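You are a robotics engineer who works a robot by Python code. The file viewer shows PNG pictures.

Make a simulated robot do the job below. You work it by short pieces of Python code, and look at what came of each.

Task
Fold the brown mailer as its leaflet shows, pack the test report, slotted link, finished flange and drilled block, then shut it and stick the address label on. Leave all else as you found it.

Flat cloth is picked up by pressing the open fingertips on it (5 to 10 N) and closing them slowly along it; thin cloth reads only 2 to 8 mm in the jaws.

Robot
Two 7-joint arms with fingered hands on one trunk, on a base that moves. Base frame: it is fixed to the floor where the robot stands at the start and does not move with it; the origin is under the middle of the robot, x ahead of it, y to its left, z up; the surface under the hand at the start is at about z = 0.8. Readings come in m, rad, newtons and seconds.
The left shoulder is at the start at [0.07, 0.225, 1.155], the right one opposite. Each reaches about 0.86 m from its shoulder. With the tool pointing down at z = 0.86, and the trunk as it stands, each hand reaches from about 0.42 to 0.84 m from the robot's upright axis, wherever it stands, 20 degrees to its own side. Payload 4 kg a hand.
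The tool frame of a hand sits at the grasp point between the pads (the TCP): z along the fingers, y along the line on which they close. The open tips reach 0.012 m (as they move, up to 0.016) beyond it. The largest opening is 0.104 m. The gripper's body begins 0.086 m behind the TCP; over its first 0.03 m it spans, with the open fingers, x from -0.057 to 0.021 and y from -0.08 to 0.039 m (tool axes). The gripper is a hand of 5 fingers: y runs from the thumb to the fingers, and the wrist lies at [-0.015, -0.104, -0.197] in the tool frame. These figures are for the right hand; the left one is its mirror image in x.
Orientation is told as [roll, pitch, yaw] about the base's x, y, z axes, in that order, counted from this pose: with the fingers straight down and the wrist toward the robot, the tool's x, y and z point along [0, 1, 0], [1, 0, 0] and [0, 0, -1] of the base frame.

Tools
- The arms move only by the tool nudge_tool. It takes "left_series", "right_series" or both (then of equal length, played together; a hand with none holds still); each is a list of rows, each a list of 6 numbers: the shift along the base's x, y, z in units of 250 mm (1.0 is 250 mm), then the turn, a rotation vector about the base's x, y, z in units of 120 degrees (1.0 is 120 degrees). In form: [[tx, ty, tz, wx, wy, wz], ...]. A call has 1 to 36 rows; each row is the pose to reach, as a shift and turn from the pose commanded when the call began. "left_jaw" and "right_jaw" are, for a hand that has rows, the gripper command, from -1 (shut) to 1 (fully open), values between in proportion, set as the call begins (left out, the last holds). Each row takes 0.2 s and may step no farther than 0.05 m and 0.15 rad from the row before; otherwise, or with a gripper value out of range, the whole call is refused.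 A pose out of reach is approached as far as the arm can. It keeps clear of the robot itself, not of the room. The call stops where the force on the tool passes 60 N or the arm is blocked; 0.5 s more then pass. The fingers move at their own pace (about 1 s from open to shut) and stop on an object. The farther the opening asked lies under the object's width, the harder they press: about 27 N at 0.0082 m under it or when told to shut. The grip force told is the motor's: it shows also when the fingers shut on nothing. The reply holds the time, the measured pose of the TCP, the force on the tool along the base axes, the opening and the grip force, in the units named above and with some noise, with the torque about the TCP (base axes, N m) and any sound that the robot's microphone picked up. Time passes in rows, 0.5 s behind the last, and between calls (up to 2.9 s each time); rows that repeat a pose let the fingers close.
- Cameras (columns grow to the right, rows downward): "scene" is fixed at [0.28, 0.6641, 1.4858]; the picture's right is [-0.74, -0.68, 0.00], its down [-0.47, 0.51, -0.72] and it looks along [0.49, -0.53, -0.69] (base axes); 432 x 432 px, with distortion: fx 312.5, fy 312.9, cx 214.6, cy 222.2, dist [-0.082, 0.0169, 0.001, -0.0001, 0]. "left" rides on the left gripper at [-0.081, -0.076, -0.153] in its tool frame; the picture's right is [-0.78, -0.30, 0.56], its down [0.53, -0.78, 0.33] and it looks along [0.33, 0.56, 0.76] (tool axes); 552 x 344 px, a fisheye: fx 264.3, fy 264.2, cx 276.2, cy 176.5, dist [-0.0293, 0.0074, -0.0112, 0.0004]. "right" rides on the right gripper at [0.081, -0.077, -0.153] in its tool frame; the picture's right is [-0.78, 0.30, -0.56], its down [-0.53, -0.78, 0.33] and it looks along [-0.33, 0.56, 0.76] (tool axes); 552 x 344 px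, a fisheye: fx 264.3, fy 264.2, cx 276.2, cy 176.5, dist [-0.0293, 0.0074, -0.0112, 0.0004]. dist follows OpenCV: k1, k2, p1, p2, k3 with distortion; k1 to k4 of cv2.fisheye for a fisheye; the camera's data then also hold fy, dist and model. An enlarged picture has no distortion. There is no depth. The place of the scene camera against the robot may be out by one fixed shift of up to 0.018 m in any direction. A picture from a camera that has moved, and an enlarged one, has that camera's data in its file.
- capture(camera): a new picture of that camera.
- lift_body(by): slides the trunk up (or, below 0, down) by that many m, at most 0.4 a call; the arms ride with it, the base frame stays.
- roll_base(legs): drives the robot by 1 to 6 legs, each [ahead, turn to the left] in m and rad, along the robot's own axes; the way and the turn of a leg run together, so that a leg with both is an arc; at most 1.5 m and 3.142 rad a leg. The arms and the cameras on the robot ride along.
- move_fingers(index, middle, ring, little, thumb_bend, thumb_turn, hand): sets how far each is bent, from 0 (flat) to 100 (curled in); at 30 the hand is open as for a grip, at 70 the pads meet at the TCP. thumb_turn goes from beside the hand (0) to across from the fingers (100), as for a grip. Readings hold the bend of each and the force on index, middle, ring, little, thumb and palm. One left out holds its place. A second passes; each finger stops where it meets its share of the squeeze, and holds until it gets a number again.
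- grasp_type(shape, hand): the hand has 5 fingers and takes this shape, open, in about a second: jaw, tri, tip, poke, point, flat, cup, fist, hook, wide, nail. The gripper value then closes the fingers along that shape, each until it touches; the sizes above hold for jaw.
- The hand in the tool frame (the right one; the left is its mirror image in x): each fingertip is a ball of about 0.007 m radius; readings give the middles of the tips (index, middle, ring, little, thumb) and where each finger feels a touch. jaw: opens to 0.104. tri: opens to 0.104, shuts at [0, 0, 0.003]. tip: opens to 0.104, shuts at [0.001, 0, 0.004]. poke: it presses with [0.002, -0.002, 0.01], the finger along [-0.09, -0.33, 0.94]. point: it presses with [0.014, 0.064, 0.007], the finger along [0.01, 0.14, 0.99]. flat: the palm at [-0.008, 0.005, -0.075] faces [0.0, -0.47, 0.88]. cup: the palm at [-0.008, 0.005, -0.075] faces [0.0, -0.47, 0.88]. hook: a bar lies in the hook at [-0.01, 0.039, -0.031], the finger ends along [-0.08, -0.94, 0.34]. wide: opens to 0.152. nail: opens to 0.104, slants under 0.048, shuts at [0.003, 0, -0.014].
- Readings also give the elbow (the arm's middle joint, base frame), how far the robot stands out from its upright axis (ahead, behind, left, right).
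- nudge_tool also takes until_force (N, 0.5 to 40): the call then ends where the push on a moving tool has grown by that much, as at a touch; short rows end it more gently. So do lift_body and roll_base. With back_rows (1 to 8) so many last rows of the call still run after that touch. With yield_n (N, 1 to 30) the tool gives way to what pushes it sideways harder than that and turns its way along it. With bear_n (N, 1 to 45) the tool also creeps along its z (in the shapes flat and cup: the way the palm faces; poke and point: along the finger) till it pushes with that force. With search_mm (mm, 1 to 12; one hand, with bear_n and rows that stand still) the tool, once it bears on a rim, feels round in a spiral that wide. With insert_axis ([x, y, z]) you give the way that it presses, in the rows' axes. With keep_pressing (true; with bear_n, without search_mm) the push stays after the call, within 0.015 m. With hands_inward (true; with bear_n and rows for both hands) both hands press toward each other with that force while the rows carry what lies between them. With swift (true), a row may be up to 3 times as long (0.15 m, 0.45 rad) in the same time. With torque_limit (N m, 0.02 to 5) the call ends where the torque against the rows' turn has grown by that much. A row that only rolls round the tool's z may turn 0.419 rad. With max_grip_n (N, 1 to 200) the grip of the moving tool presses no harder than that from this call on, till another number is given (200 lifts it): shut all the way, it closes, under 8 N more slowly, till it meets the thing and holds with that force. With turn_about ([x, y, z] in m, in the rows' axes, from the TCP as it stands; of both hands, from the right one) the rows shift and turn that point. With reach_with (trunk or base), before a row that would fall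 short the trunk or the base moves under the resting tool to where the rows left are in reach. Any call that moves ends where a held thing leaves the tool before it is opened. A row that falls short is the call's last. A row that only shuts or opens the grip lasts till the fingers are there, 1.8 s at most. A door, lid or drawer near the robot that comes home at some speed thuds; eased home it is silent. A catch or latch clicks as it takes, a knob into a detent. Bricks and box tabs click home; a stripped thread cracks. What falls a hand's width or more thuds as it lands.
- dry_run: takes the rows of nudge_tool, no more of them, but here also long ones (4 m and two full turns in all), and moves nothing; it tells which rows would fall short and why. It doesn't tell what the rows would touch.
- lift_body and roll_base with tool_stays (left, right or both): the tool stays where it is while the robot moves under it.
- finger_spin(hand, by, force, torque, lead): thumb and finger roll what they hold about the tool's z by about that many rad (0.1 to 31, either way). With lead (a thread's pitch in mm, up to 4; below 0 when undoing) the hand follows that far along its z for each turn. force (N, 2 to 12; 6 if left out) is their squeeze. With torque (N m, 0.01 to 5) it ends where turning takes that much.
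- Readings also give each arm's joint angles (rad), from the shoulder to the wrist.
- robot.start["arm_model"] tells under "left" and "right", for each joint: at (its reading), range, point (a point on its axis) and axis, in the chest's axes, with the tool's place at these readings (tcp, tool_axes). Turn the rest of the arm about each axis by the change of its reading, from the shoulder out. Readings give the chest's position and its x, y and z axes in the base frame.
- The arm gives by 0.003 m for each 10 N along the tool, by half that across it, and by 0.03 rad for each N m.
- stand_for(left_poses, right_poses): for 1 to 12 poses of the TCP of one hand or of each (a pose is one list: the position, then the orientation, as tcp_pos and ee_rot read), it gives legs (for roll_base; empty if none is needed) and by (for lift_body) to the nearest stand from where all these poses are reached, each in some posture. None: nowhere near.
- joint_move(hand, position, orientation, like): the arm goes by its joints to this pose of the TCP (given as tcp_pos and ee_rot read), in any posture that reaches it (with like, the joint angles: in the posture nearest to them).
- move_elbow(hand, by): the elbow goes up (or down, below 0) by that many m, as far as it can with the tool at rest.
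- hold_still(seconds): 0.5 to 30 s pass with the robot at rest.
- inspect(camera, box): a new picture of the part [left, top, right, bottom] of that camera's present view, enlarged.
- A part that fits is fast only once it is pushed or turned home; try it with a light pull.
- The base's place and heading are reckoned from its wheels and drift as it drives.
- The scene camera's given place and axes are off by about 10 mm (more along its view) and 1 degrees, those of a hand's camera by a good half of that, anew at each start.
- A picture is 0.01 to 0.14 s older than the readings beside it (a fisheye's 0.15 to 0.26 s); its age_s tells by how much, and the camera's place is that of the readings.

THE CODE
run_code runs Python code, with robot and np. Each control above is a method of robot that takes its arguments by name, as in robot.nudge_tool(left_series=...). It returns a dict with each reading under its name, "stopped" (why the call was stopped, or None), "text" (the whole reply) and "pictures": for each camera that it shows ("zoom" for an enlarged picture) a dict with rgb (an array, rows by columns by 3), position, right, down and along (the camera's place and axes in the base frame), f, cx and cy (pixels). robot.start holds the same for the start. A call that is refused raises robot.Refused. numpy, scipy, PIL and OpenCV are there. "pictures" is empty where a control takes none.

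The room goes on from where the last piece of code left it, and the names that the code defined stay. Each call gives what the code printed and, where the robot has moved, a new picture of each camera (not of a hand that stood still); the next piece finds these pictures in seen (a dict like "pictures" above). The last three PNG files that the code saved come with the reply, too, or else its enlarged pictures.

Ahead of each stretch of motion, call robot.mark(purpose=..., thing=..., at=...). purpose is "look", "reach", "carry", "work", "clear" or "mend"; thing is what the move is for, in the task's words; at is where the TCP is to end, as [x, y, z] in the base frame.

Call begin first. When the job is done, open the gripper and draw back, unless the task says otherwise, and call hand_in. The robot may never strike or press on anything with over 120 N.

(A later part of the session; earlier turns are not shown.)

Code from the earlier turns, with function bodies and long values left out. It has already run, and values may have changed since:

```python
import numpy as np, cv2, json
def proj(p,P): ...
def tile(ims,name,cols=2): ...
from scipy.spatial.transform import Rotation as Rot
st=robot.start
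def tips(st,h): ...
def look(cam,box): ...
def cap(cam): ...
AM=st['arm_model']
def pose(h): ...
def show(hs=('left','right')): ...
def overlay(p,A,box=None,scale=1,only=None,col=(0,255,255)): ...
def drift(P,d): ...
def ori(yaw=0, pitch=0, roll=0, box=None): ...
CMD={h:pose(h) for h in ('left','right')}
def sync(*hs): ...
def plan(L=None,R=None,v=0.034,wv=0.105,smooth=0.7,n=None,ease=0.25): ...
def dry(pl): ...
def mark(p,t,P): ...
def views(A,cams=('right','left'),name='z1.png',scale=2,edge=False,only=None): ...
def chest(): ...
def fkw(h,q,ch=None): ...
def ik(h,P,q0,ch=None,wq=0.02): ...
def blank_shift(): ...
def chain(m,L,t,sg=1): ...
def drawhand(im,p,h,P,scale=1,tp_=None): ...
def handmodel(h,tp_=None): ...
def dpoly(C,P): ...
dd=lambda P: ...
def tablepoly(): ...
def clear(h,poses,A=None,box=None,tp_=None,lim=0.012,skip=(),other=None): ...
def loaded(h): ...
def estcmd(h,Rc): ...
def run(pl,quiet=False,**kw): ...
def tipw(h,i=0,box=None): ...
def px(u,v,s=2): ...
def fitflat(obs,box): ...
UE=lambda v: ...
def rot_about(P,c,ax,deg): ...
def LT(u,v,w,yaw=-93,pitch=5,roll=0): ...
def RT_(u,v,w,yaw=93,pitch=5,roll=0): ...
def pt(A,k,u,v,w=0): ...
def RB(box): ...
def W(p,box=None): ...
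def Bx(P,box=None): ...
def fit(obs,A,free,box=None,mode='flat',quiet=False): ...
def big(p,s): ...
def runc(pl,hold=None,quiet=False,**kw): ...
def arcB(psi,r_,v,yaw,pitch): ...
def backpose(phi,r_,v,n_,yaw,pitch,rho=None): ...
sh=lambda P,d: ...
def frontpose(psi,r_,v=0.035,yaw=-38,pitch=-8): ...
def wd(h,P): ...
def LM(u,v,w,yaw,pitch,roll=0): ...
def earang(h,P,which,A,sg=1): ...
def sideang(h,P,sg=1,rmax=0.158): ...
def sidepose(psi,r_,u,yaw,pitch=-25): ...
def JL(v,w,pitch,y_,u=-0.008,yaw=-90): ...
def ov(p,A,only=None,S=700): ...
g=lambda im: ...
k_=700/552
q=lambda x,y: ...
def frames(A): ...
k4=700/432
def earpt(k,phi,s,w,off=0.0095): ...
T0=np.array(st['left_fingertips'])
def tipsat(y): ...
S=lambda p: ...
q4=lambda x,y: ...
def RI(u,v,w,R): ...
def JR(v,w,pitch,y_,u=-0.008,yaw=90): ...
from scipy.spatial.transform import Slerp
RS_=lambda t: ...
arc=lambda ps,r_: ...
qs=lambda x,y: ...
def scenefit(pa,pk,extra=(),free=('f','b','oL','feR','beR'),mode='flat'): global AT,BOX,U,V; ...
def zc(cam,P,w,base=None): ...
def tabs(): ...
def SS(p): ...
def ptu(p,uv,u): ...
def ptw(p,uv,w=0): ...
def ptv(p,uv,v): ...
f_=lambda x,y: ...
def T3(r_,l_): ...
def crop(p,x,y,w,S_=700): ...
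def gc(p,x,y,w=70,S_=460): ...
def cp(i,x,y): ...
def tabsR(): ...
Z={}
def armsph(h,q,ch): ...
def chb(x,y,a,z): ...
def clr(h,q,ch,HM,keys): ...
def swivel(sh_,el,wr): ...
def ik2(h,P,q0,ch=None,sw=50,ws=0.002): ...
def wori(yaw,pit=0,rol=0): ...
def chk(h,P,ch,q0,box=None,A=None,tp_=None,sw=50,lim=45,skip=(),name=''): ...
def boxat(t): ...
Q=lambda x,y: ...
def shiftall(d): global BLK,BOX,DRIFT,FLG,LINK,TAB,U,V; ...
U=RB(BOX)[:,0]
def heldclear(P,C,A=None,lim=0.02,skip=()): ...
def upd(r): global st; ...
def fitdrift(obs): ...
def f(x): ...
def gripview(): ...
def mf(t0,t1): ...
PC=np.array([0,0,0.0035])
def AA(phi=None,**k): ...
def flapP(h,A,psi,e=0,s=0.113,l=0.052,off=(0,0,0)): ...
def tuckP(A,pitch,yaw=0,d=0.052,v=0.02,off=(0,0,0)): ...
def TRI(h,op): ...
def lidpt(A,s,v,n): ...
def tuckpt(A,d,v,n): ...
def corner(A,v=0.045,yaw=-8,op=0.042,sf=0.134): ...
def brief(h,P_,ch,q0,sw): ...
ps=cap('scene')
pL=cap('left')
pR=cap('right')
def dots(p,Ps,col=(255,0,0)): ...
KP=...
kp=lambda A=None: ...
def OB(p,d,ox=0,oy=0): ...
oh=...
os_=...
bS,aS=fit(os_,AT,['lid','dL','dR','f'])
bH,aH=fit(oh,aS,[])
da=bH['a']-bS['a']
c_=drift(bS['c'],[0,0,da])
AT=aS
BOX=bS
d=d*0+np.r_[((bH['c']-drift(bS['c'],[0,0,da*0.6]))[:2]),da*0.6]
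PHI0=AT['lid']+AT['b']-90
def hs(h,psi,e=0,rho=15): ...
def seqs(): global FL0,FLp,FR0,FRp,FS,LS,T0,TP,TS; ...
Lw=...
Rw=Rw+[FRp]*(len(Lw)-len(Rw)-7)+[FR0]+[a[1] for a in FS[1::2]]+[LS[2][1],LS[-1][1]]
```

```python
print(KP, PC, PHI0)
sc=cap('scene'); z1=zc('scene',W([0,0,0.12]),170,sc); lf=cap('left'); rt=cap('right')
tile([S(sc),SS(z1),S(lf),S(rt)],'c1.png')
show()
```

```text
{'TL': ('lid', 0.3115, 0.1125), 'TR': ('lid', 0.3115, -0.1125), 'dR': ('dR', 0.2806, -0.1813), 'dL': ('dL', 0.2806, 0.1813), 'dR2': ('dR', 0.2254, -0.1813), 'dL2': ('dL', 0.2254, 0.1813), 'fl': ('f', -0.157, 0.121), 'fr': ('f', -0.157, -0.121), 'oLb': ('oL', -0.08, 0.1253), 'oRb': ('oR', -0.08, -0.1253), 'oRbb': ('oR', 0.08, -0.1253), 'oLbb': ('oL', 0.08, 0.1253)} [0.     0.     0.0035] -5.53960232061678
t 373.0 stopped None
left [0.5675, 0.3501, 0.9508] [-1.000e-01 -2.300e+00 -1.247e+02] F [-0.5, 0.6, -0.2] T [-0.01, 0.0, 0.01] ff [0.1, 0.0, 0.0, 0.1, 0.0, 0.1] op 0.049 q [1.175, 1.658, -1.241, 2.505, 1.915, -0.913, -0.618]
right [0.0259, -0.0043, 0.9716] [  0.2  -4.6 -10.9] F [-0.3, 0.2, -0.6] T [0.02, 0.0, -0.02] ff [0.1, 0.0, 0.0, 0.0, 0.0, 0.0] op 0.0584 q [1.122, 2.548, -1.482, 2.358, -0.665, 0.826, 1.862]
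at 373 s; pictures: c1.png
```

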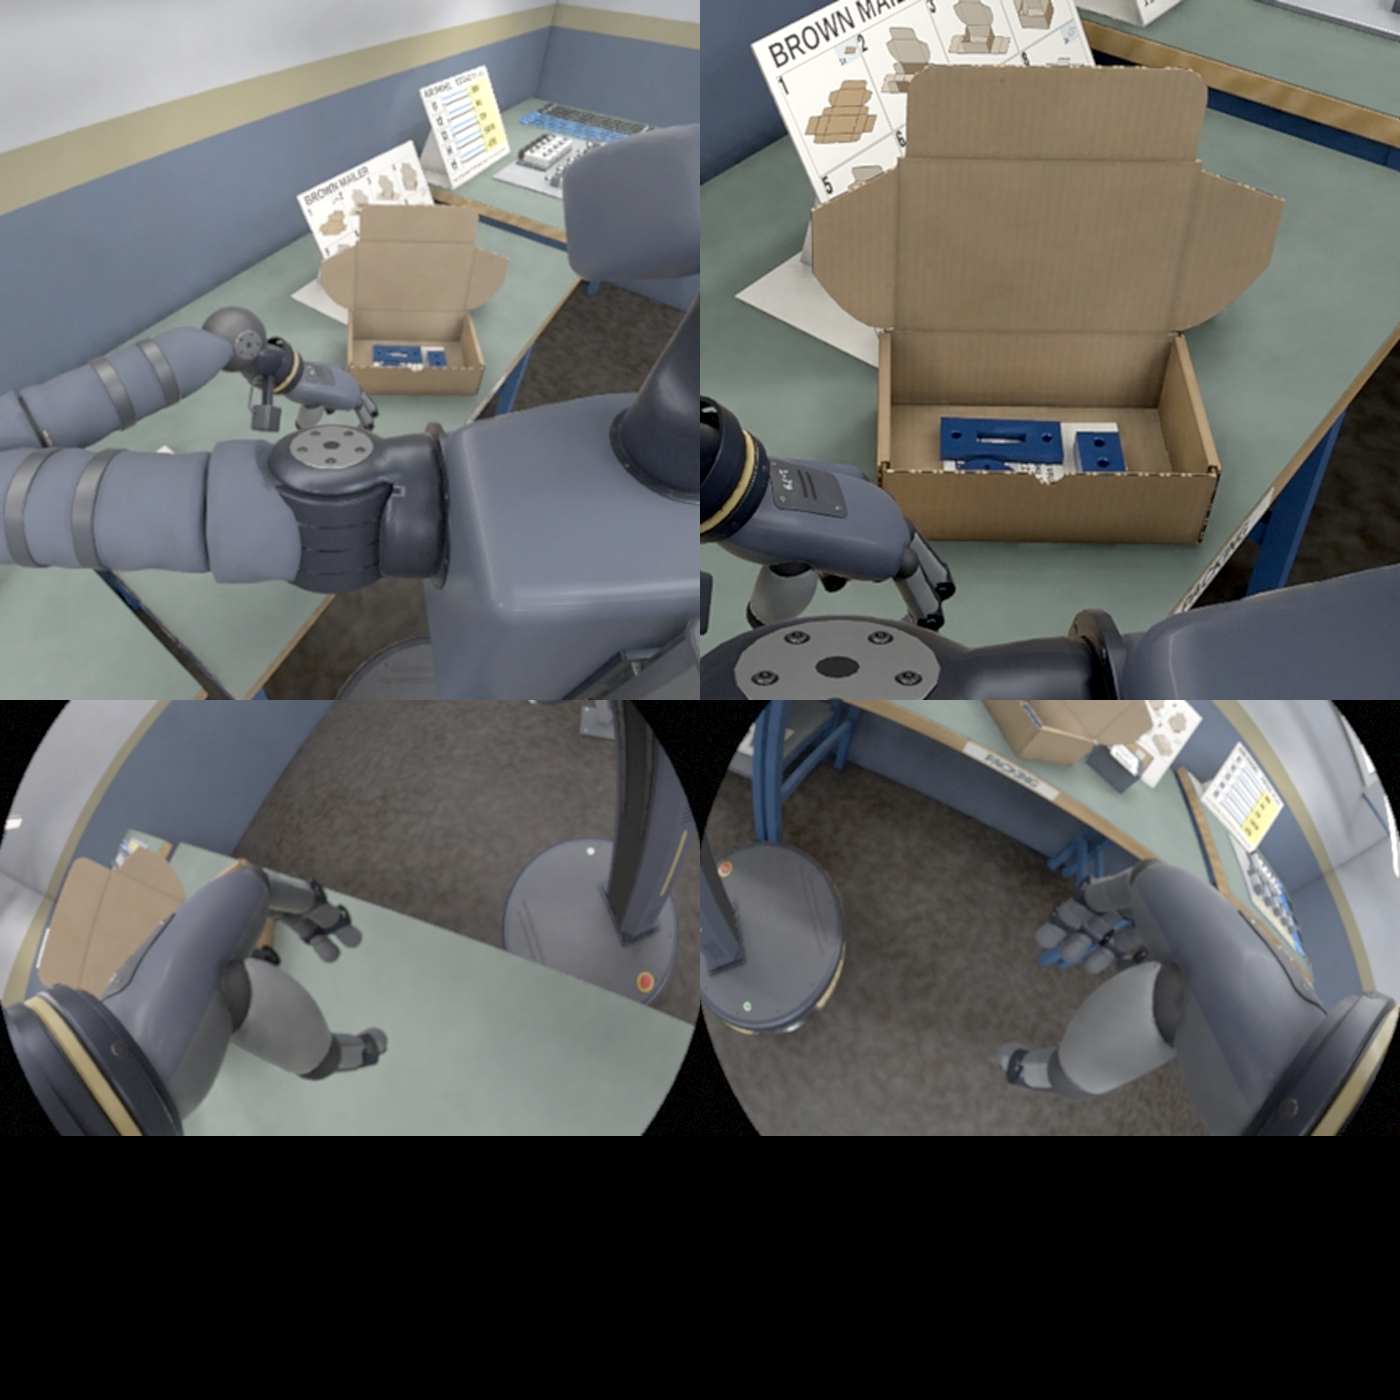

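```python
seqs()
print(np.round(AM['right']['range'],2)); print(np.round(AM['left']['range'],2))
ch=chest(); print(ch)
for nm,P in [('TP',TP),('T0',T0),('TS',TS[-1]),('FLp',FLp),('FL0',FL0),('FRp',FRp),('FR0',FR0),('FSL',FS[-1][0]),('FSR',FS[-1][1]),('LSL',LS[-1][0]),('LSR',LS[-1][1])]:
    print(nm,P[0].round(3),Bx(P[0]).round(3),(RB(BOX).T@P[1]).round(2).T.tolist())
print(Bx(pose('right')[0]),(RB(BOX).T@pose('right')[1]).round(2).T.tolist())
for q0 in ([0.6,0.65,-1.0,1.7,2.0,0.2,0.15],[0.6,0.65,-1.0,1.7,-1.0,-0.2,2.8],[0.6,0.65,-1.0,1.7,-1.0,-0.2,-2.8]):
  for sw in (15,35,60):
    qq=np.array(q0); print(q0,sw)
    for nm,P in [('FRp',FRp),('FR0',FR0),('F3',FS[3][1]),('F7',FS[-1][1]),('L',LS[-1][1])]:
        qq,s_=brief('right',P,ch,qq,sw); print('  ',nm,s_,qq.round(2))
```

```text
[[-1.15  2.97]
 [-0.4   2.57]
 [-2.57  2.57]
 [ 0.03  2.51]
 [-2.86  2.86]
 [-2.01  2.01]
 [-3.    3.  ]]
[[-1.15  2.97]
 [-0.4   2.57]
 [-2.57  2.57]
 [ 0.03  2.51]
 [-2.86  2.86]
 [-2.01  2.01]
 [-3.    3.  ]]
(array([0.2052, 0.4225, 1.155 ]), array([[ 6.639e-01,  7.478e-01,  3.000e-04],
       [-7.478e-01,  6.639e-01, -6.000e-04],
       [-6.000e-04,  1.000e-04,  1.000e+00]]))
TP [ 0.735 -0.036  1.15 ] [0.103 0.02  0.348] [[0.0, 1.0, 0.0], [0.93, -0.0, 0.37], [0.37, 0.0, -0.93]]
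T0 [ 0.731 -0.032  1.085] [0.097 0.02  0.284] [[0.0, 1.0, 0.0], [0.93, -0.0, 0.37], [0.37, 0.0, -0.93]]
TS [0.694 0.012 1.029] [0.04  0.02  0.227] [[-0.0, 1.0, 0.0], [0.17, -0.0, 0.98], [0.98, -0.0, -0.17]]
FLp [0.845 0.131 0.995] [0.048 0.212 0.193] [[0.19, 0.17, -0.97], [0.72, 0.65, 0.26], [0.67, -0.74, 0.0]]
FL0 [0.82  0.084 0.993] [0.068 0.163 0.191] [[0.19, 0.17, -0.97], [0.72, 0.65, 0.26], [0.67, -0.74, 0.0]]
FRp [ 0.536 -0.19   0.991] [ 0.09  -0.231  0.189] [[-0.23, 0.11, 0.97], [0.87, -0.42, 0.26], [0.44, 0.9, 0.0]]
FR0 [ 0.583 -0.148  0.991] [ 0.089 -0.168  0.189] [[-0.23, 0.11, 0.97], [0.87, -0.42, 0.26], [0.44, 0.9, 0.0]]
FSL [0.755 0.071 0.996] [0.035 0.106 0.194] [[0.09, 0.24, -0.97], [0.35, 0.9, 0.26], [0.93, -0.36, 0.0]]
FSR [ 0.595 -0.066  0.996] [ 0.035 -0.106  0.194] [[-0.09, 0.24, 0.97], [0.35, -0.9, 0.26], [0.93, 0.36, 0.0]]
LSL [0.709 0.125 0.935] [-0.036  0.106  0.133] [[-0.05, 0.3, -0.95], [0.38, 0.89, 0.26], [0.92, -0.35, -0.16]]
LSR [ 0.549 -0.012  0.935] [-0.036 -0.106  0.133] [[0.05, 0.3, 0.95], [0.38, -0.89, 0.26], [0.92, 0.35, -0.16]]
[-0.38200648 -0.49774596  0.17      ] [[-0.62, 0.78, 0.0], [0.78, 0.62, 0.08], [0.06, 0.05, -1.0]]
[0.6, 0.65, -1.0, 1.7, 2.0, 0.2, 0.15] 15
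   FRp 0.000/0.01 d0.48 sw-45 ez0.91 q[0.58, -0.89, 0.07, 2.97] [ 0.47  0.58 -0.48  1.56 -0.89  0.07  2.97]
   FR0 0.000/0.00 d0.48 sw-15 ez0.86 q[0.18, 1.22, -0.33, 0.47] [ 0.38  0.18 -0.19  1.59  1.22 -0.33  0.47]
   F3 0.000/0.00 d0.42 sw-15 ez0.84 q[0.15, -0.75, -0.46, 2.25] [ 0.24  0.15 -0.42  1.85 -0.75 -0.46  2.25]
   F7 0.000/0.00 d0.45 sw-15 ez0.85 q[0.01, -1.27, -1.05, 2.55] [ 0.35  0.01 -0.72  1.73 -1.27 -1.05  2.55]
   L 0.000/0.00 d0.41 sw-15 ez0.83 q[0.1, -1.23, -1.21, 2.47] [ 0.2   0.1  -0.86  1.88 -1.23 -1.21  2.47]
[0.6, 0.65, -1.0, 1.7, 2.0, 0.2, 0.15] 35
   FRp 0.000/0.00 d0.48 sw-46 ez0.91 q[0.59, -0.88, 0.06, 2.97] [ 0.47  0.59 -0.49  1.56 -0.88  0.06  2.97]
   FR0 0.000/0.00 d0.48 sw-35 ez0.89 q[0.41, 0.8, -0.1, 1.13] [ 0.46  0.41 -0.47  1.59  0.8  -0.1   1.13]
   F3 0.000/0.00 d0.42 sw-35 ez0.87 q[0.38, -0.86, -0.67, 2.61] [ 0.39  0.38 -0.68  1.85 -0.86 -0.67  2.61]
   F7 0.000/0.00 d0.45 sw-35 ez0.88 q[0.18, -1.09, -1.31, 2.66] [ 0.54  0.18 -0.98  1.73 -1.09 -1.31  2.66]
   L 0.000/0.00 d0.41 sw-35 ez0.86 q[0.25, -1.06, -1.47, 2.59] [ 0.43  0.25 -1.12  1.88 -1.06 -1.47  2.59]
[0.6, 0.65, -1.0, 1.7, 2.0, 0.2, 0.15] 60
   FRp 0.000/0.00 d0.48 sw-60 ez0.95 q[0.72, 1.35, 0.14, 0.91] [ 0.6   0.72 -0.75  1.56  1.35  0.14  0.91]
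   FR0 0.000/0.00 d0.48 sw-60 ez0.95 q[0.65, 1.95, 0.24, 0.28] [ 0.68  0.65 -0.89  1.59  1.95  0.24  0.28]
   F3 0.000/0.00 d0.42 sw-60 ez0.94 q[0.59, 2.3, 0.95, -0.2] [ 0.68  0.59 -1.09  1.85  2.3   0.95 -0.2 ]
   F7 0.000/0.00 d0.45 sw-60 ez0.95 q[0.3, 2.3, 1.59, -0.28] [ 0.85  0.3  -1.35  1.73  2.3   1.59 -0.28]
   L 0.000/0.00 d0.41 sw-60 ez0.93 q[0.34, 2.33, 1.76, -0.34] [ 0.77  0.34 -1.49  1.88  2.33  1.76 -0.34]
[0.6, 0.65, -1.0, 1.7, -1.0, -0.2, 2.8] 15
   FRp 0.000/0.01 d0.48 sw-45 ez0.91 q[0.58, -0.89, 0.07, 2.97] [ 0.47  0.58 -0.48  1.56 -0.89  0.07  2.97]
   FR0 0.000/0.00 d0.48 sw-15 ez0.86 q[0.18, 1.22, -0.33, 0.47] [ 0.38  0.18 -0.19  1.59  1.22 -0.33  0.47]
   F3 0.000/0.00 d0.42 sw-15 ez0.84 q[0.15, -0.75, -0.46, 2.25] [ 0.24  0.15 -0.42  1.85 -0.75 -0.46  2.25]
   F7 0.000/0.00 d0.45 sw-15 ez0.85 q[0.01, -1.27, -1.05, 2.55] [ 0.35  0.01 -0.72  1.73 -1.27 -1.05  2.55]
   L 0.000/0.00 d0.41 sw-15 ez0.83 q[0.1, -1.23, -1.21, 2.47] [ 0.2   0.1  -0.86  1.88 -1.23 -1.21  2.47]
[0.6, 0.65, -1.0, 1.7, -1.0, -0.2, 2.8] 35
   FRp 0.000/0.00 d0.48 sw-46 ez0.91 q[0.59, -0.88, 0.06, 2.97] [ 0.47  0.59 -0.49  1.56 -0.88  0.06  2.97]
   FR0 0.000/0.00 d0.48 sw-35 ez0.89 q[0.41, 0.8, -0.1, 1.13] [ 0.46  0.41 -0.47  1.59  0.8  -0.1   1.13]
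   F3 0.000/0.00 d0.42 sw-35 ez0.87 q[0.38, -0.86, -0.67, 2.61] [ 0.39  0.38 -0.68  1.85 -0.86 -0.67  2.61]
   F7 0.000/0.00 d0.45 sw-35 ez0.88 q[0.18, -1.09, -1.31, 2.66] [ 0.54  0.18 -0.98  1.73 -1.09 -1.31  2.66]
   L 0.000/0.00 d0.41 sw-35 ez0.86 q[0.25, -1.06, -1.47, 2.59] [ 0.43  0.25 -1.12  1.88 -1.06 -1.47  2.59]
[0.6, 0.65, -1.0, 1.7, -1.0, -0.2, 2.8] 60
   FRp 0.000/0.00 d0.48 sw-60 ez0.95 q[0.72, 1.34, 0.13, 0.91] [ 0.59  0.72 -0.75  1.56  1.34  0.13  0.91]
   FR0 0.000/0.00 d0.48 sw-60 ez0.95 q[0.65, 1.95, 0.24, 0.28] [ 0.68  0.65 -0.89  1.59  1.95  0.24  0.28]
   F3 0.000/0.00 d0.42 sw-60 ez0.94 q[0.59, 2.3, 0.95, -0.2] [ 0.68  0.59 -1.09  1.85  2.3   0.95 -0.2 ]
   F7 0.000/0.00 d0.45 sw-60 ez0.95 q[0.3, 2.3, 1.59, -0.28] [ 0.85  0.3  -1.35  1.73  2.3   1.59 -0.28]
   L 0.000/0.00 d0.41 sw-60 ez0.93 q[0.34, 2.33, 1.76, -0.34] [ 0.77  0.34 -1.49  1.88  2.33  1.76 -0.34]
[0.6, 0.65, -1.0, 1.7, -1.0, -0.2, -2.8] 15
   FRp 0.000/0.00 d0.48 sw-50 ez0.92 q[0.63, -2.83, -0.04, -1.31] [ 0.5   0.63 -0.57  1.57 -2.83 -0.04 -1.31]
   FR0 0.000/0.00 d0.48 sw-15 ez0.86 q[0.18, -1.93, 0.33, -2.68] [ 0.38  0.18 -0.19  1.59 -1.93  0.33 -2.68]
   F3 0.000/0.01 d0.42 sw22 ez0.85 q[-0.33, -2.83, 0.3, -2.4] [ 0.14 -0.33 -0.01  1.85 -2.83  0.3  -2.4 ]
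   F7 0.017/0.22 d0.48 sw23 ez0.85 q[-0.37, -2.36, -0.41, -2.97] [ 0.1  -0.37 -0.22  1.6  -2.36 -0.41 -2.97]
   L 0.019/0.25 d0.44 sw32 ez0.85 q[-0.37, -2.45, -0.36, -2.97] [-0.19 -0.37 -0.26  1.77 -2.45 -0.36 -2.97]
[0.6, 0.65, -1.0, 1.7, -1.0, -0.2, -2.8] 35
   FRp 0.000/0.00 d0.48 sw-51 ez0.93 q[0.64, -2.83, -0.04, -1.31] [ 0.51  0.64 -0.57  1.56 -2.83 -0.04 -1.31]
   FR0 0.000/0.00 d0.48 sw-35 ez0.89 q[0.41, -2.32, 0.1, -2.03] [ 0.46  0.41 -0.46  1.59 -2.32  0.1  -2.03]
   F3 0.001/0.01 d0.42 sw21 ez0.85 q[-0.32, -2.83, 0.3, -2.39] [ 0.14 -0.32 -0.01  1.85 -2.83  0.3  -2.39]
   F7 0.017/0.22 d0.48 sw23 ez0.85 q[-0.37, -2.36, -0.41, -2.97] [ 0.1  -0.37 -0.22  1.6  -2.36 -0.41 -2.97]
   L 0.019/0.25 d0.44 sw32 ez0.85 q[-0.37, -2.45, -0.36, -2.97] [-0.19 -0.37 -0.26  1.77 -2.45 -0.36 -2.97]
[0.6, 0.65, -1.0, 1.7, -1.0, -0.2, -2.8] 60
   FRp 0.000/0.00 d0.48 sw-60 ez0.95 q[0.72, -1.79, -0.14, -2.24] [ 0.6   0.72 -0.75  1.56 -1.79 -0.14 -2.24]
   FR0 0.000/0.00 d0.48 sw-60 ez0.95 q[0.65, -1.19, -0.24, -2.86] [ 0.68  0.65 -0.89  1.59 -1.19 -0.24 -2.86]
   F3 0.000/0.00 d0.42 sw-92 ez1.05 q[0.66, -0.69, -1.26, -2.97] [ 1.2   0.66 -1.76  1.85 -0.69 -1.26 -2.97]
   F7 0.000/0.00 d0.45 sw-99 ez1.08 q[0.26, -0.33, -1.88, -2.97] [ 1.37  0.26 -1.97  1.72 -0.33 -1.88 -2.97]
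   L 0.007/0.05 d0.41 sw-98 ez1.06 q[0.27, -0.28, -1.98, -2.97] [ 1.3   0.27 -2.06  1.89 -0.28 -1.98 -2.97]
at 373 s; pictures: none, as the robot has not moved
```

```python
for P in Lw[:6]: print(Bx(P[0]).round(3),np.degrees(Rot.from_matrix(P[1]@TP[1].T).as_rotvec()).round(0))
print(len(Lw),len(Rw))
via=(W([-0.03,0.05,0.345]),Slerp([0,1],Rot.from_matrix([CMD['left'][1],TP[1]]))(0.8).as_matrix())
pl=plan(L=[via,TP]); print(len(pl['left']))
print(clear('left',pl['left'],AT,lim=0.04,tp_=TRI('left',0.049)))
dry(pl)
# joint path for right
q0=np.array(st['right_joint angles'])
for nm,PP in (('FRp',FRp),('back',sh(FRp,W([-0.05,-0.07,0.02])-BOX['c']))):
  for sw in (50,65):
    q1,_=brief('right',PP,ch,[0.6,0.65,-1.0,1.7,2.0,0.2,0.15],sw); print(nm,sw,q1.round(2))
    Ps=[fkw('right',q0+(q1-q0)*t,ch)[:2] for t in np.linspace(0,1,21)]
    print(np.array([Bx(p[0]) for p in Ps[::2]]).round(3).tolist())
    print(clear('right',Ps,AT,lim=0.06))
print(tablepoly())
```

```text
[-0.12  0.06  0.27] [  9.   4. -35.]
[0.103 0.02  0.348] [0. 0. 0.]
[0.097 0.02  0.284] [0. 0. 0.]
[0.075 0.02  0.281] [-11.  -9.   0.]
[0.056 0.02  0.269] [-22. -19.  -0.]
[0.043 0.02  0.25 ] [-33. -28.   0.]
17 17
15
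{'tuck': (np.float64(32.8), 'thumb3', 14)}
DRY every row is in reach
left fingertips at the last pose, as now bent (base frame): [[0.748, -0.065, 1.158], [0.761, -0.053, 1.159], [0.735, 0.002, 1.2], [0.742, 0.011, 1.205], [0.715, -0.013, 1.136]]
FRp 50 [ 0.51  0.64 -0.58  1.56  0.37  0.04  1.78]
[[-0.383, -0.498, 0.169], [-0.32, -0.493, 0.177], [-0.256, -0.473, 0.185], [-0.195, -0.443, 0.194], [-0.138, -0.407, 0.203], [-0.087, -0.368, 0.213], [-0.041, -0.331, 0.222], [-0.001, -0.299, 0.228], [0.035, -0.273, 0.226], [0.065, -0.251, 0.214], [0.09, -0.231, 0.189]]
{'dR': (np.float64(35.7), 'thumb3', 20)}
FRp 65 [ 0.65  0.77 -0.85  1.56  1.47  0.2   0.84]
[[-0.383, -0.498, 0.169], [-0.321, -0.482, 0.185], [-0.259, -0.461, 0.201], [-0.199, -0.435, 0.218], [-0.142, -0.409, 0.233], [-0.09, -0.383, 0.245], [-0.042, -0.357, 0.25], [0.002, -0.331, 0.247], [0.039, -0.303, 0.235], [0.069, -0.27, 0.215], [0.09, -0.231, 0.189]]
{'dR': (np.float64(35.7), 'thumb3', 20)}
back 50 [ 0.29  0.79 -0.34  1.74 -0.75  0.11  2.97]
[[-0.383, -0.498, 0.169], [-0.331, -0.5, 0.171], [-0.276, -0.486, 0.171], [-0.221, -0.459, 0.171], [-0.169, -0.421, 0.174], [-0.123, -0.379, 0.18], [-0.083, -0.339, 0.19], [-0.047, -0.307, 0.202], [-0.015, -0.289, 0.214], [0.015, -0.287, 0.218], [0.04, -0.301, 0.209]]
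{}
back 65 [ 0.39  0.92 -0.54  1.74  0.85  0.12  1.49]
[[-0.383, -0.498, 0.169], [-0.326, -0.486, 0.182], [-0.27, -0.464, 0.195], [-0.216, -0.435, 0.207], [-0.167, -0.404, 0.219], [-0.122, -0.373, 0.231], [-0.081, -0.346, 0.24], [-0.045, -0.325, 0.245], [-0.012, -0.311, 0.243], [0.017, -0.304, 0.232], [0.04, -0.301, 0.209]]
{}
[[ 0.4548533   0.68143977  0.8       ]
 [ 1.12883441  0.71851348  0.8       ]
 [ 1.19199703 -0.42975064  0.8       ]
 [ 0.51801592 -0.46682435  0.8       ]]
at 373 s; pictures: scene
```

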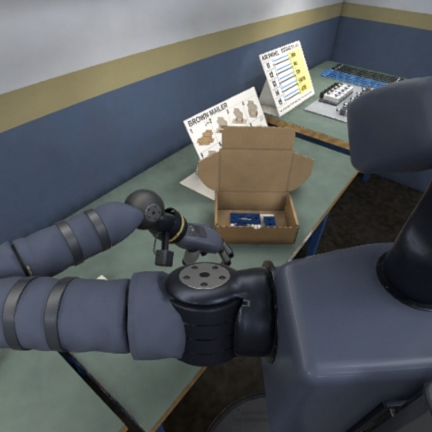

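```python
mark('reach','front tuck of the mailer lid',T0[0])
run(pl)
lf=cap('left'); sc=cap('scene')
zl=zc('left',W(pt(AT,'tuck',0.33,0.0)),300,lf); zs=zc('scene',W([0.05,0,0.2]),150,sc)
tile([overlay(lf,AT,scale=700/552),SS(zl),overlay(zs,AT,scale=700/max(zs['rgb'].shape[:2])),SS(zs)],'c2.png')
```

```text
t 376.5 stopped None
left [0.7349, -0.0365, 1.1526] [  0.1 -22.1 -49.4] F [-0.2, 0.0, -0.5] T [0.01, 0.0, 0.02] ff [0.0, 0.0, 0.1, 0.1, 0.0, 0.0] op 0.049 q [1.634, 0.461, -1.227, 1.532, 0.74, -1.374, 0.986]
at 377 s; pictures: scene, left, c2.png
```

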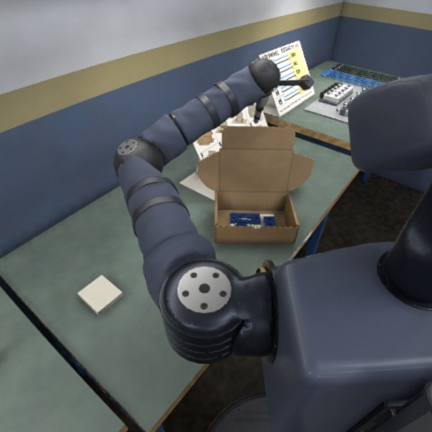

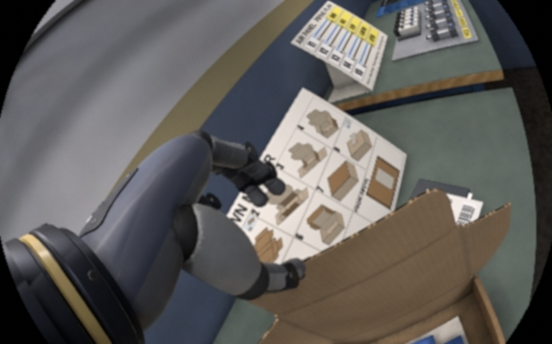

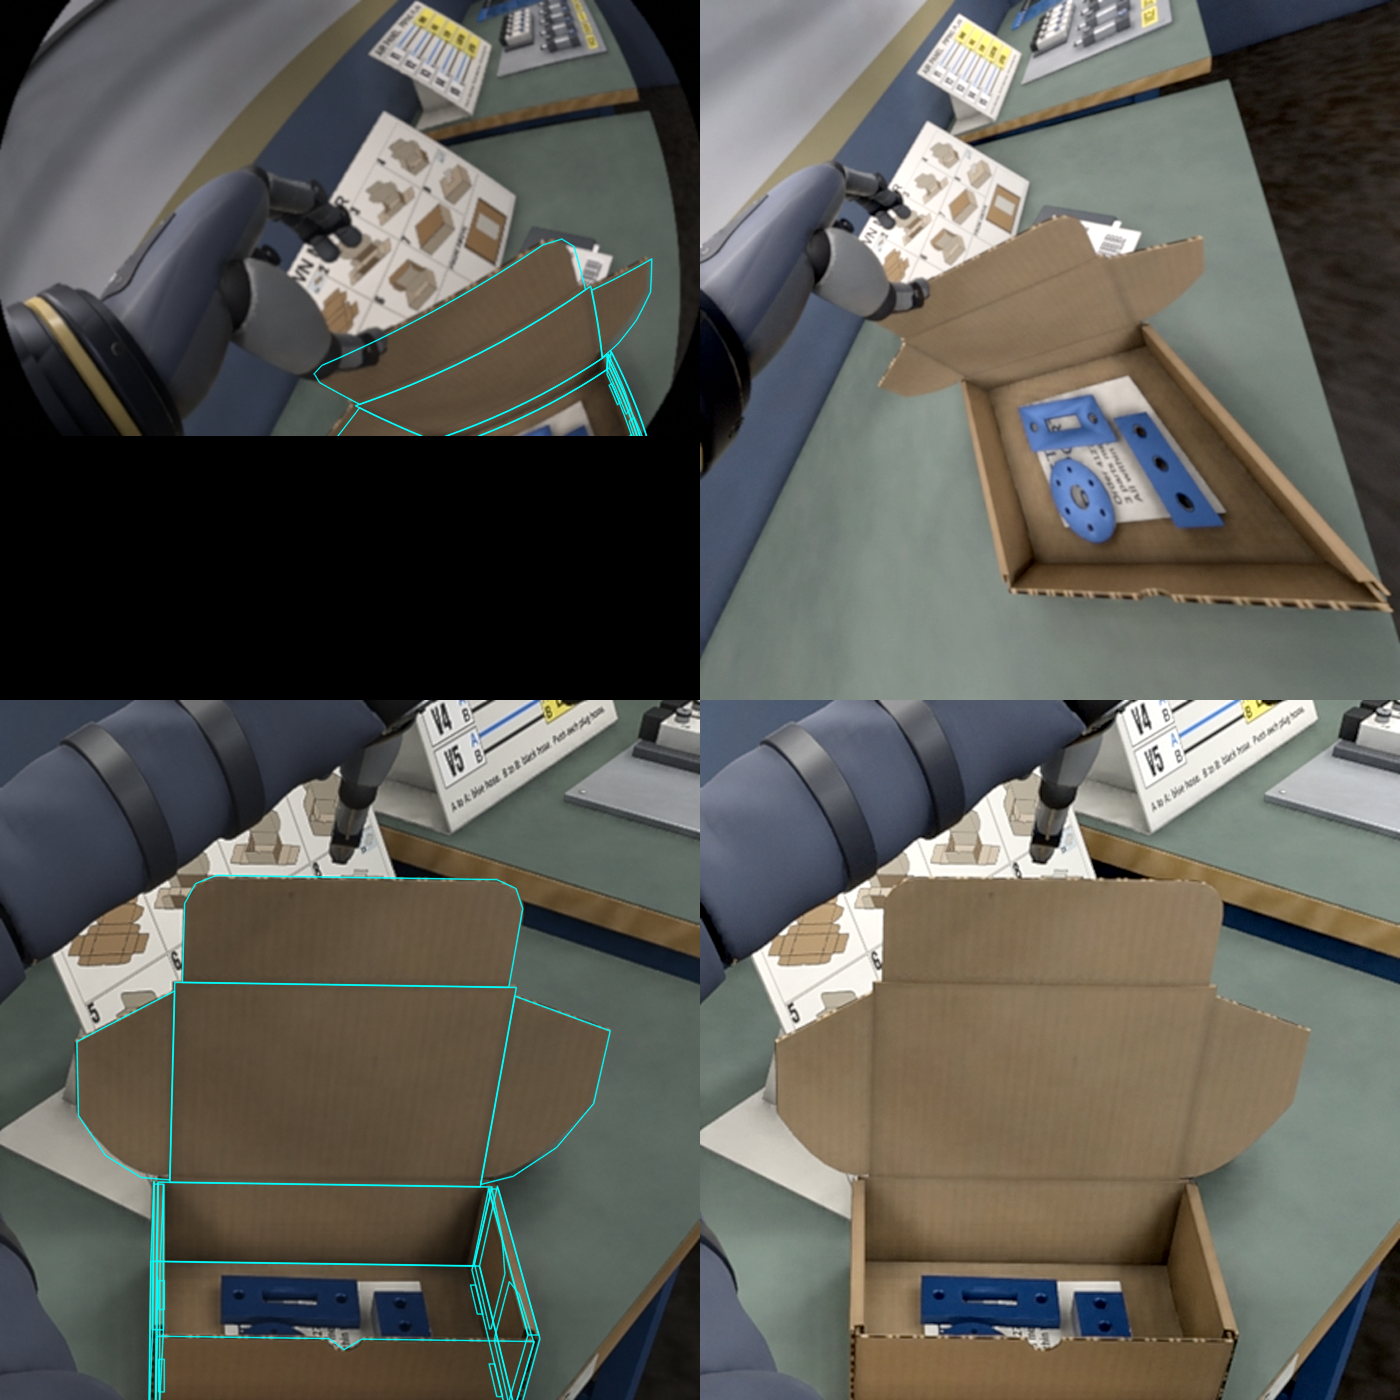

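```python
za=look('left',[380,180,520,320]); zb=look('left',[300,130,410,240]); zc_=look('left',[225,244,325,344]); zd=look('left',[400,244,500,344])
K7=lambda p:700/max(p['rgb'].shape[:2])
OV=lambda p,A=None,box=None,**k:overlay(p,A or AT,box,scale=K7(p),**k)
tile([OV(za),SS(zb),OV(zl),OV(zd)],'c3.png')
```

```text
at 377 s; pictures: c3.png
```

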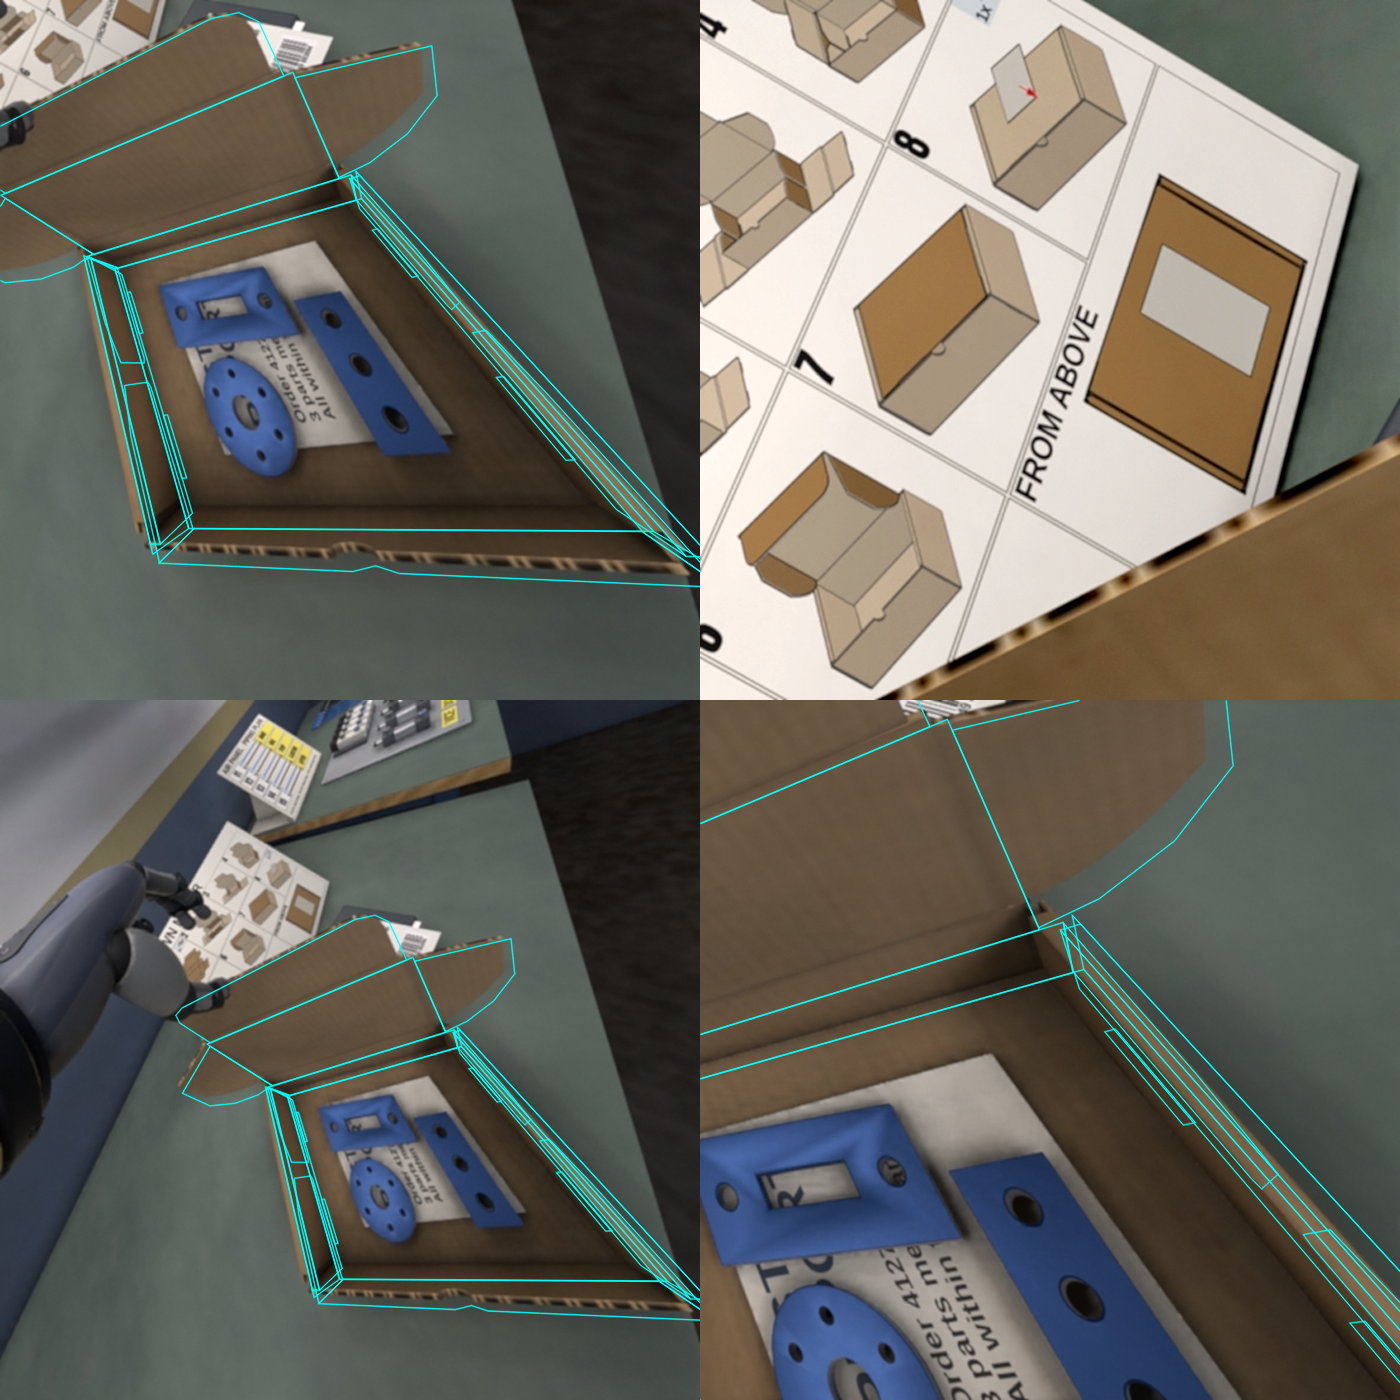

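```python
def zat(cam,P,w,base):
    c=proj(base,P); H,W_=base['rgb'].shape[:2]
    x=int(min(max(c[0]-w/2,0),W_-w)); y=int(min(max(c[1]-w/2,0),H-w)); return look(cam,[x,y,x+w,y+w])
z1=look('left',[410,175,530,295]); z2=look('left',[230,260,314,344]); z3=look('left',[330,224,450,344])
tile([SS(z1),SS(z2),SS(z3),SS(za)],'c4.png'); print(z1['rgb'].shape,z2['rgb'].shape,k_,k4)
```

```text
(552, 552, 3) (552, 552, 3) 1.2681159420289856 1.6203703703703705
at 377 s; pictures: c4.png
```

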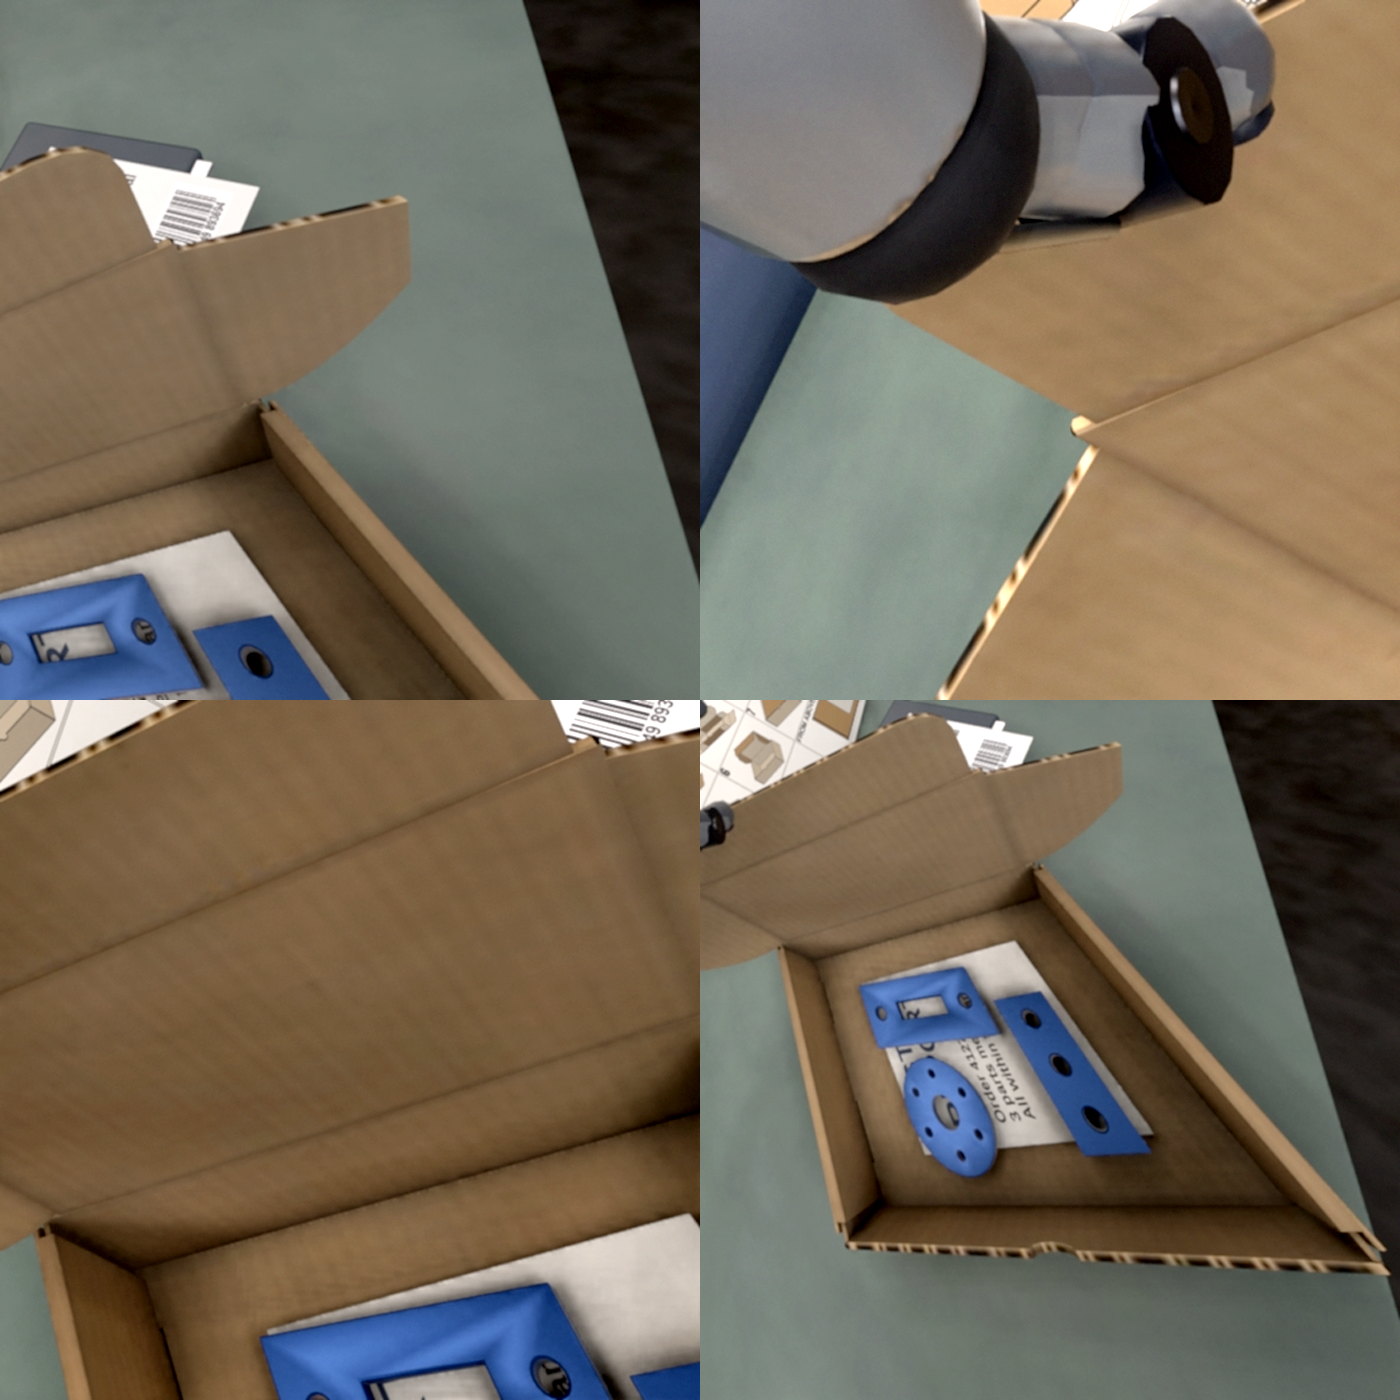

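```python
obs=OB(z1,{'TR':(170,240),'dR':(405,198),'dR2':(409,280)})+OB(z2,{'TL':(1075,425)},700,0)+OB(za,{'fl':(848,1246),'fr':(1386,1272),'oLb':(839,1232),'oRb':(1382,1248)},700,700)
obs+=[(z1,q(273,405),'oR',0.08,-0.202),(z3,q(39,1235-700),'oL',0.08,0.202),(za,q(1052-700,1243-700),'f',-0.147,0.0)]
# fix the two front spine corners (KP names them at the wall's foot)
obs[6]=(za,obs[6][1],'oL',-0.08,0.202); obs[7]=(za,obs[7][1],'oR',-0.08,-0.202)
b1,a1=fit(obs,AT,['lid','dR','f'])
b2,a2=fit(obs,AT,['lid','dR','f'],mode='full')
tile([OV(za,a1,b1),OV(z1,a1,b1),OV(zl,a1,b1),OV(zs,a1,b1)],'c5.png')
```

```text
res mm [0.8 1.5 0.6 1.4 1.1 1.2 0.3 0.2 1.2 0.9 1.3]
{'b': 91.1, 'lid': -6.3, 'dL': 22.1, 'beL': 90.0, 'f': 86.7, 'feL': 90.0, 'oL': 91.0, 'iL': 180.0, 'feR': 90.0, 'beR': 90.0, 'oR': 90.0, 'iR': 180.0, 'dR': -0.9} shift [0.0063 0.0052 0.    ] turn -0.5 [0. 0.]
res mm [0.4 1.  0.4 0.4 0.6 0.8 0.8 0.4 1.3 1.5 1.2]
{'b': 91.1, 'lid': -7.4, 'dL': 22.1, 'beL': 90.0, 'f': 86.7, 'feL': 90.0, 'oL': 91.0, 'iL': 180.0, 'feR': 90.0, 'beR': 90.0, 'oR': 90.0, 'iR': 180.0, 'dR': -1.0} shift [ 0.0076  0.0054 -0.0001] turn -0.5 [ 0.1 -1.2]
at 377 s; pictures: c5.png
```

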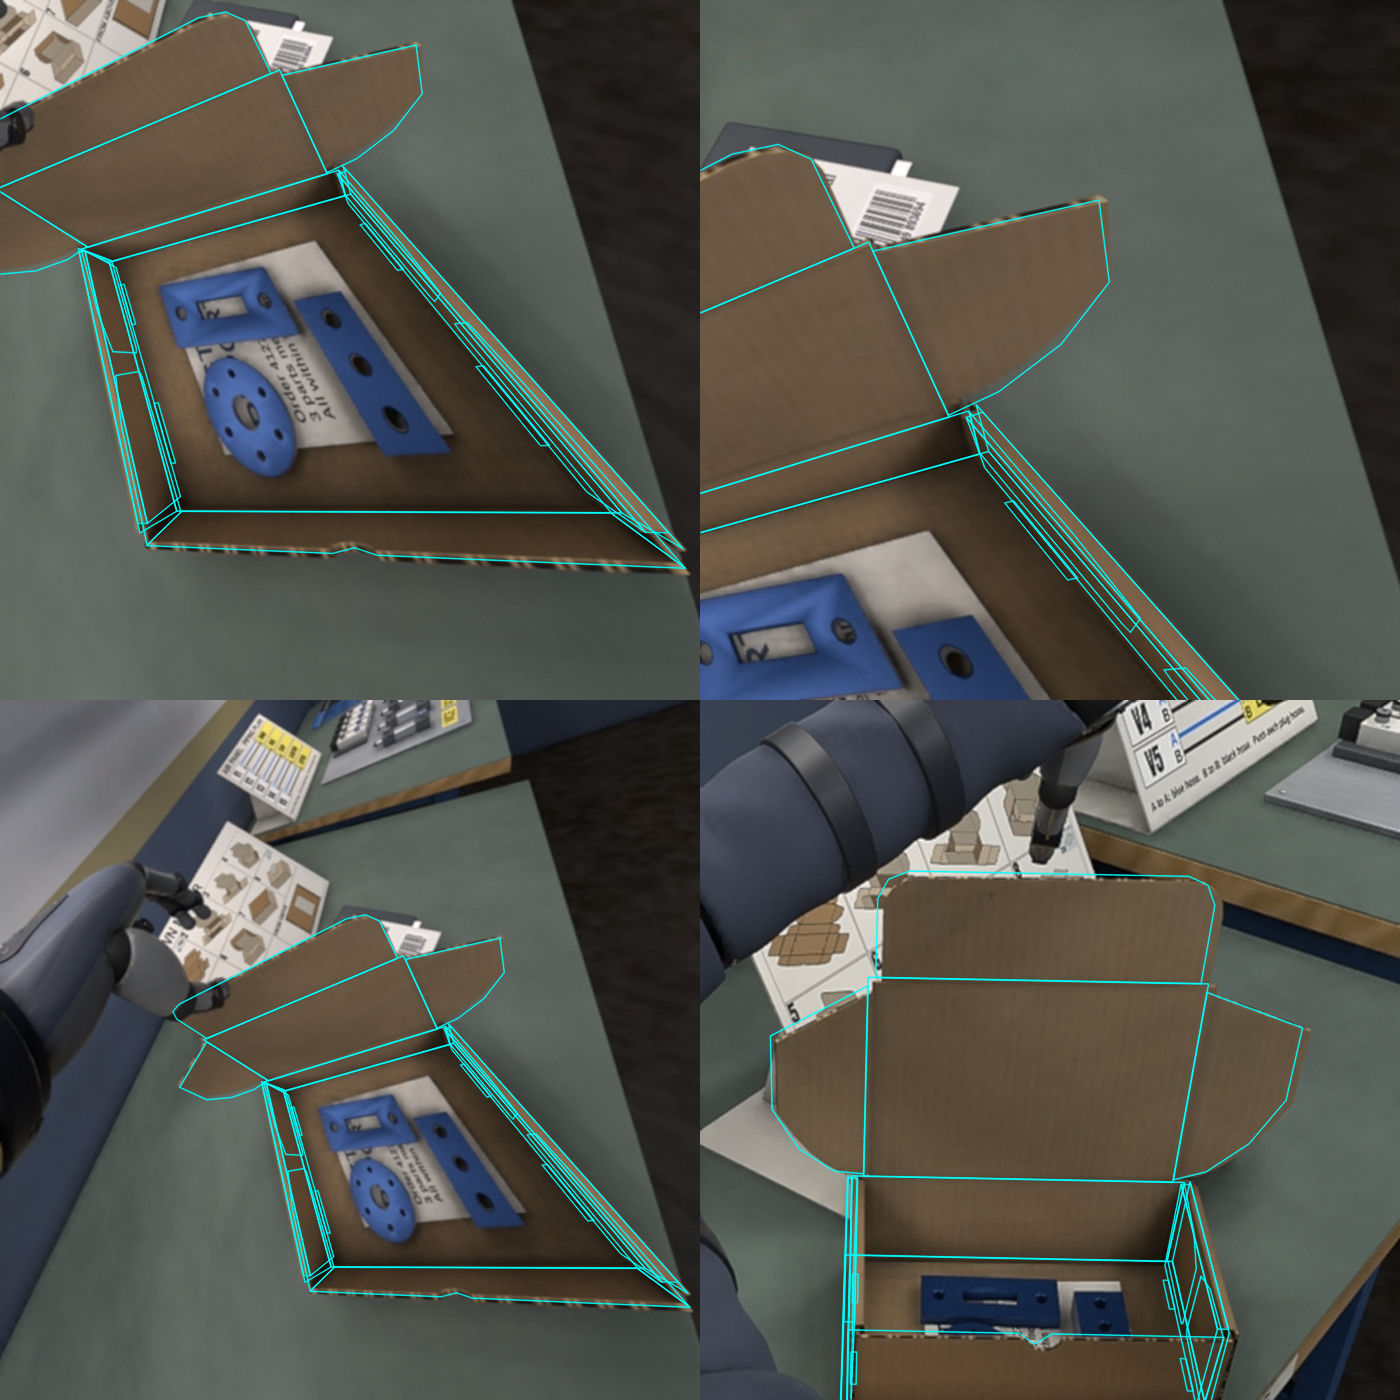

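```python
BOX_scene=dict(BOX); BOX=b1; AT=a1; PHI0=AT['lid']+AT['b']-90; seqs()
pl=plan(L=[T0],v=0.022); print(clear('left',pl['left'],AT,lim=0.02,tp_=TRI('left',0.04)))
mark('reach','front tuck of the mailer lid',T0[0])
run(pl,left_jaw=-0.3)
r=run({'left':[T0]},left_jaw=-1,max_grip_n=15)
print(st['left_fingertips'],st['left_touch'])
lf=cap('left'); sc=cap('scene')
zl=zc('left',W(pt(AT,'tuck',0.33,0.0)),260,lf); zs=zc('scene',W([0.05,0,0.2]),150,sc)
tile([OV(zl),dots(zs,tips(st,'left'))],'c6.png')
```

```text
{'tuck': (np.float64(15.3), 'ring2', 3)}
t 377.9 stopped None
left [0.7357, -0.0317, 1.0833] [ -0.1 -22.1 -50.1] F [-0.1, -0.1, 0.3] T [0.0, -0.01, 0.02] ff [0.0, 0.0, 0.0, 0.0, 0.0, 0.1] op 0.0351 q [1.522, 0.518, -1.283, 1.621, 0.648, -1.302, 1.068]
t 378.6 stopped None
left [0.7372, -0.0335, 1.0859] [  0.1 -21.6 -50. ] F [-1.2, 0.6, 0.7] T [0.01, -0.02, -0.04] ff [0.1, 0.0, 0.1, 0.0, 0.1, 0.0] op 0.0209 q [1.529, 0.513, -1.279, 1.606, 0.661, -1.304, 1.054]
[[-0.0087, 0.0166, 0.004], [0.0094, 0.0166, 0.0039], [0.0248, -0.0072, -0.0552], [0.0367, -0.0079, -0.0607], [0.0003, -0.0199, 0.0031]] None
at 379 s; pictures: scene, left, c6.png
```

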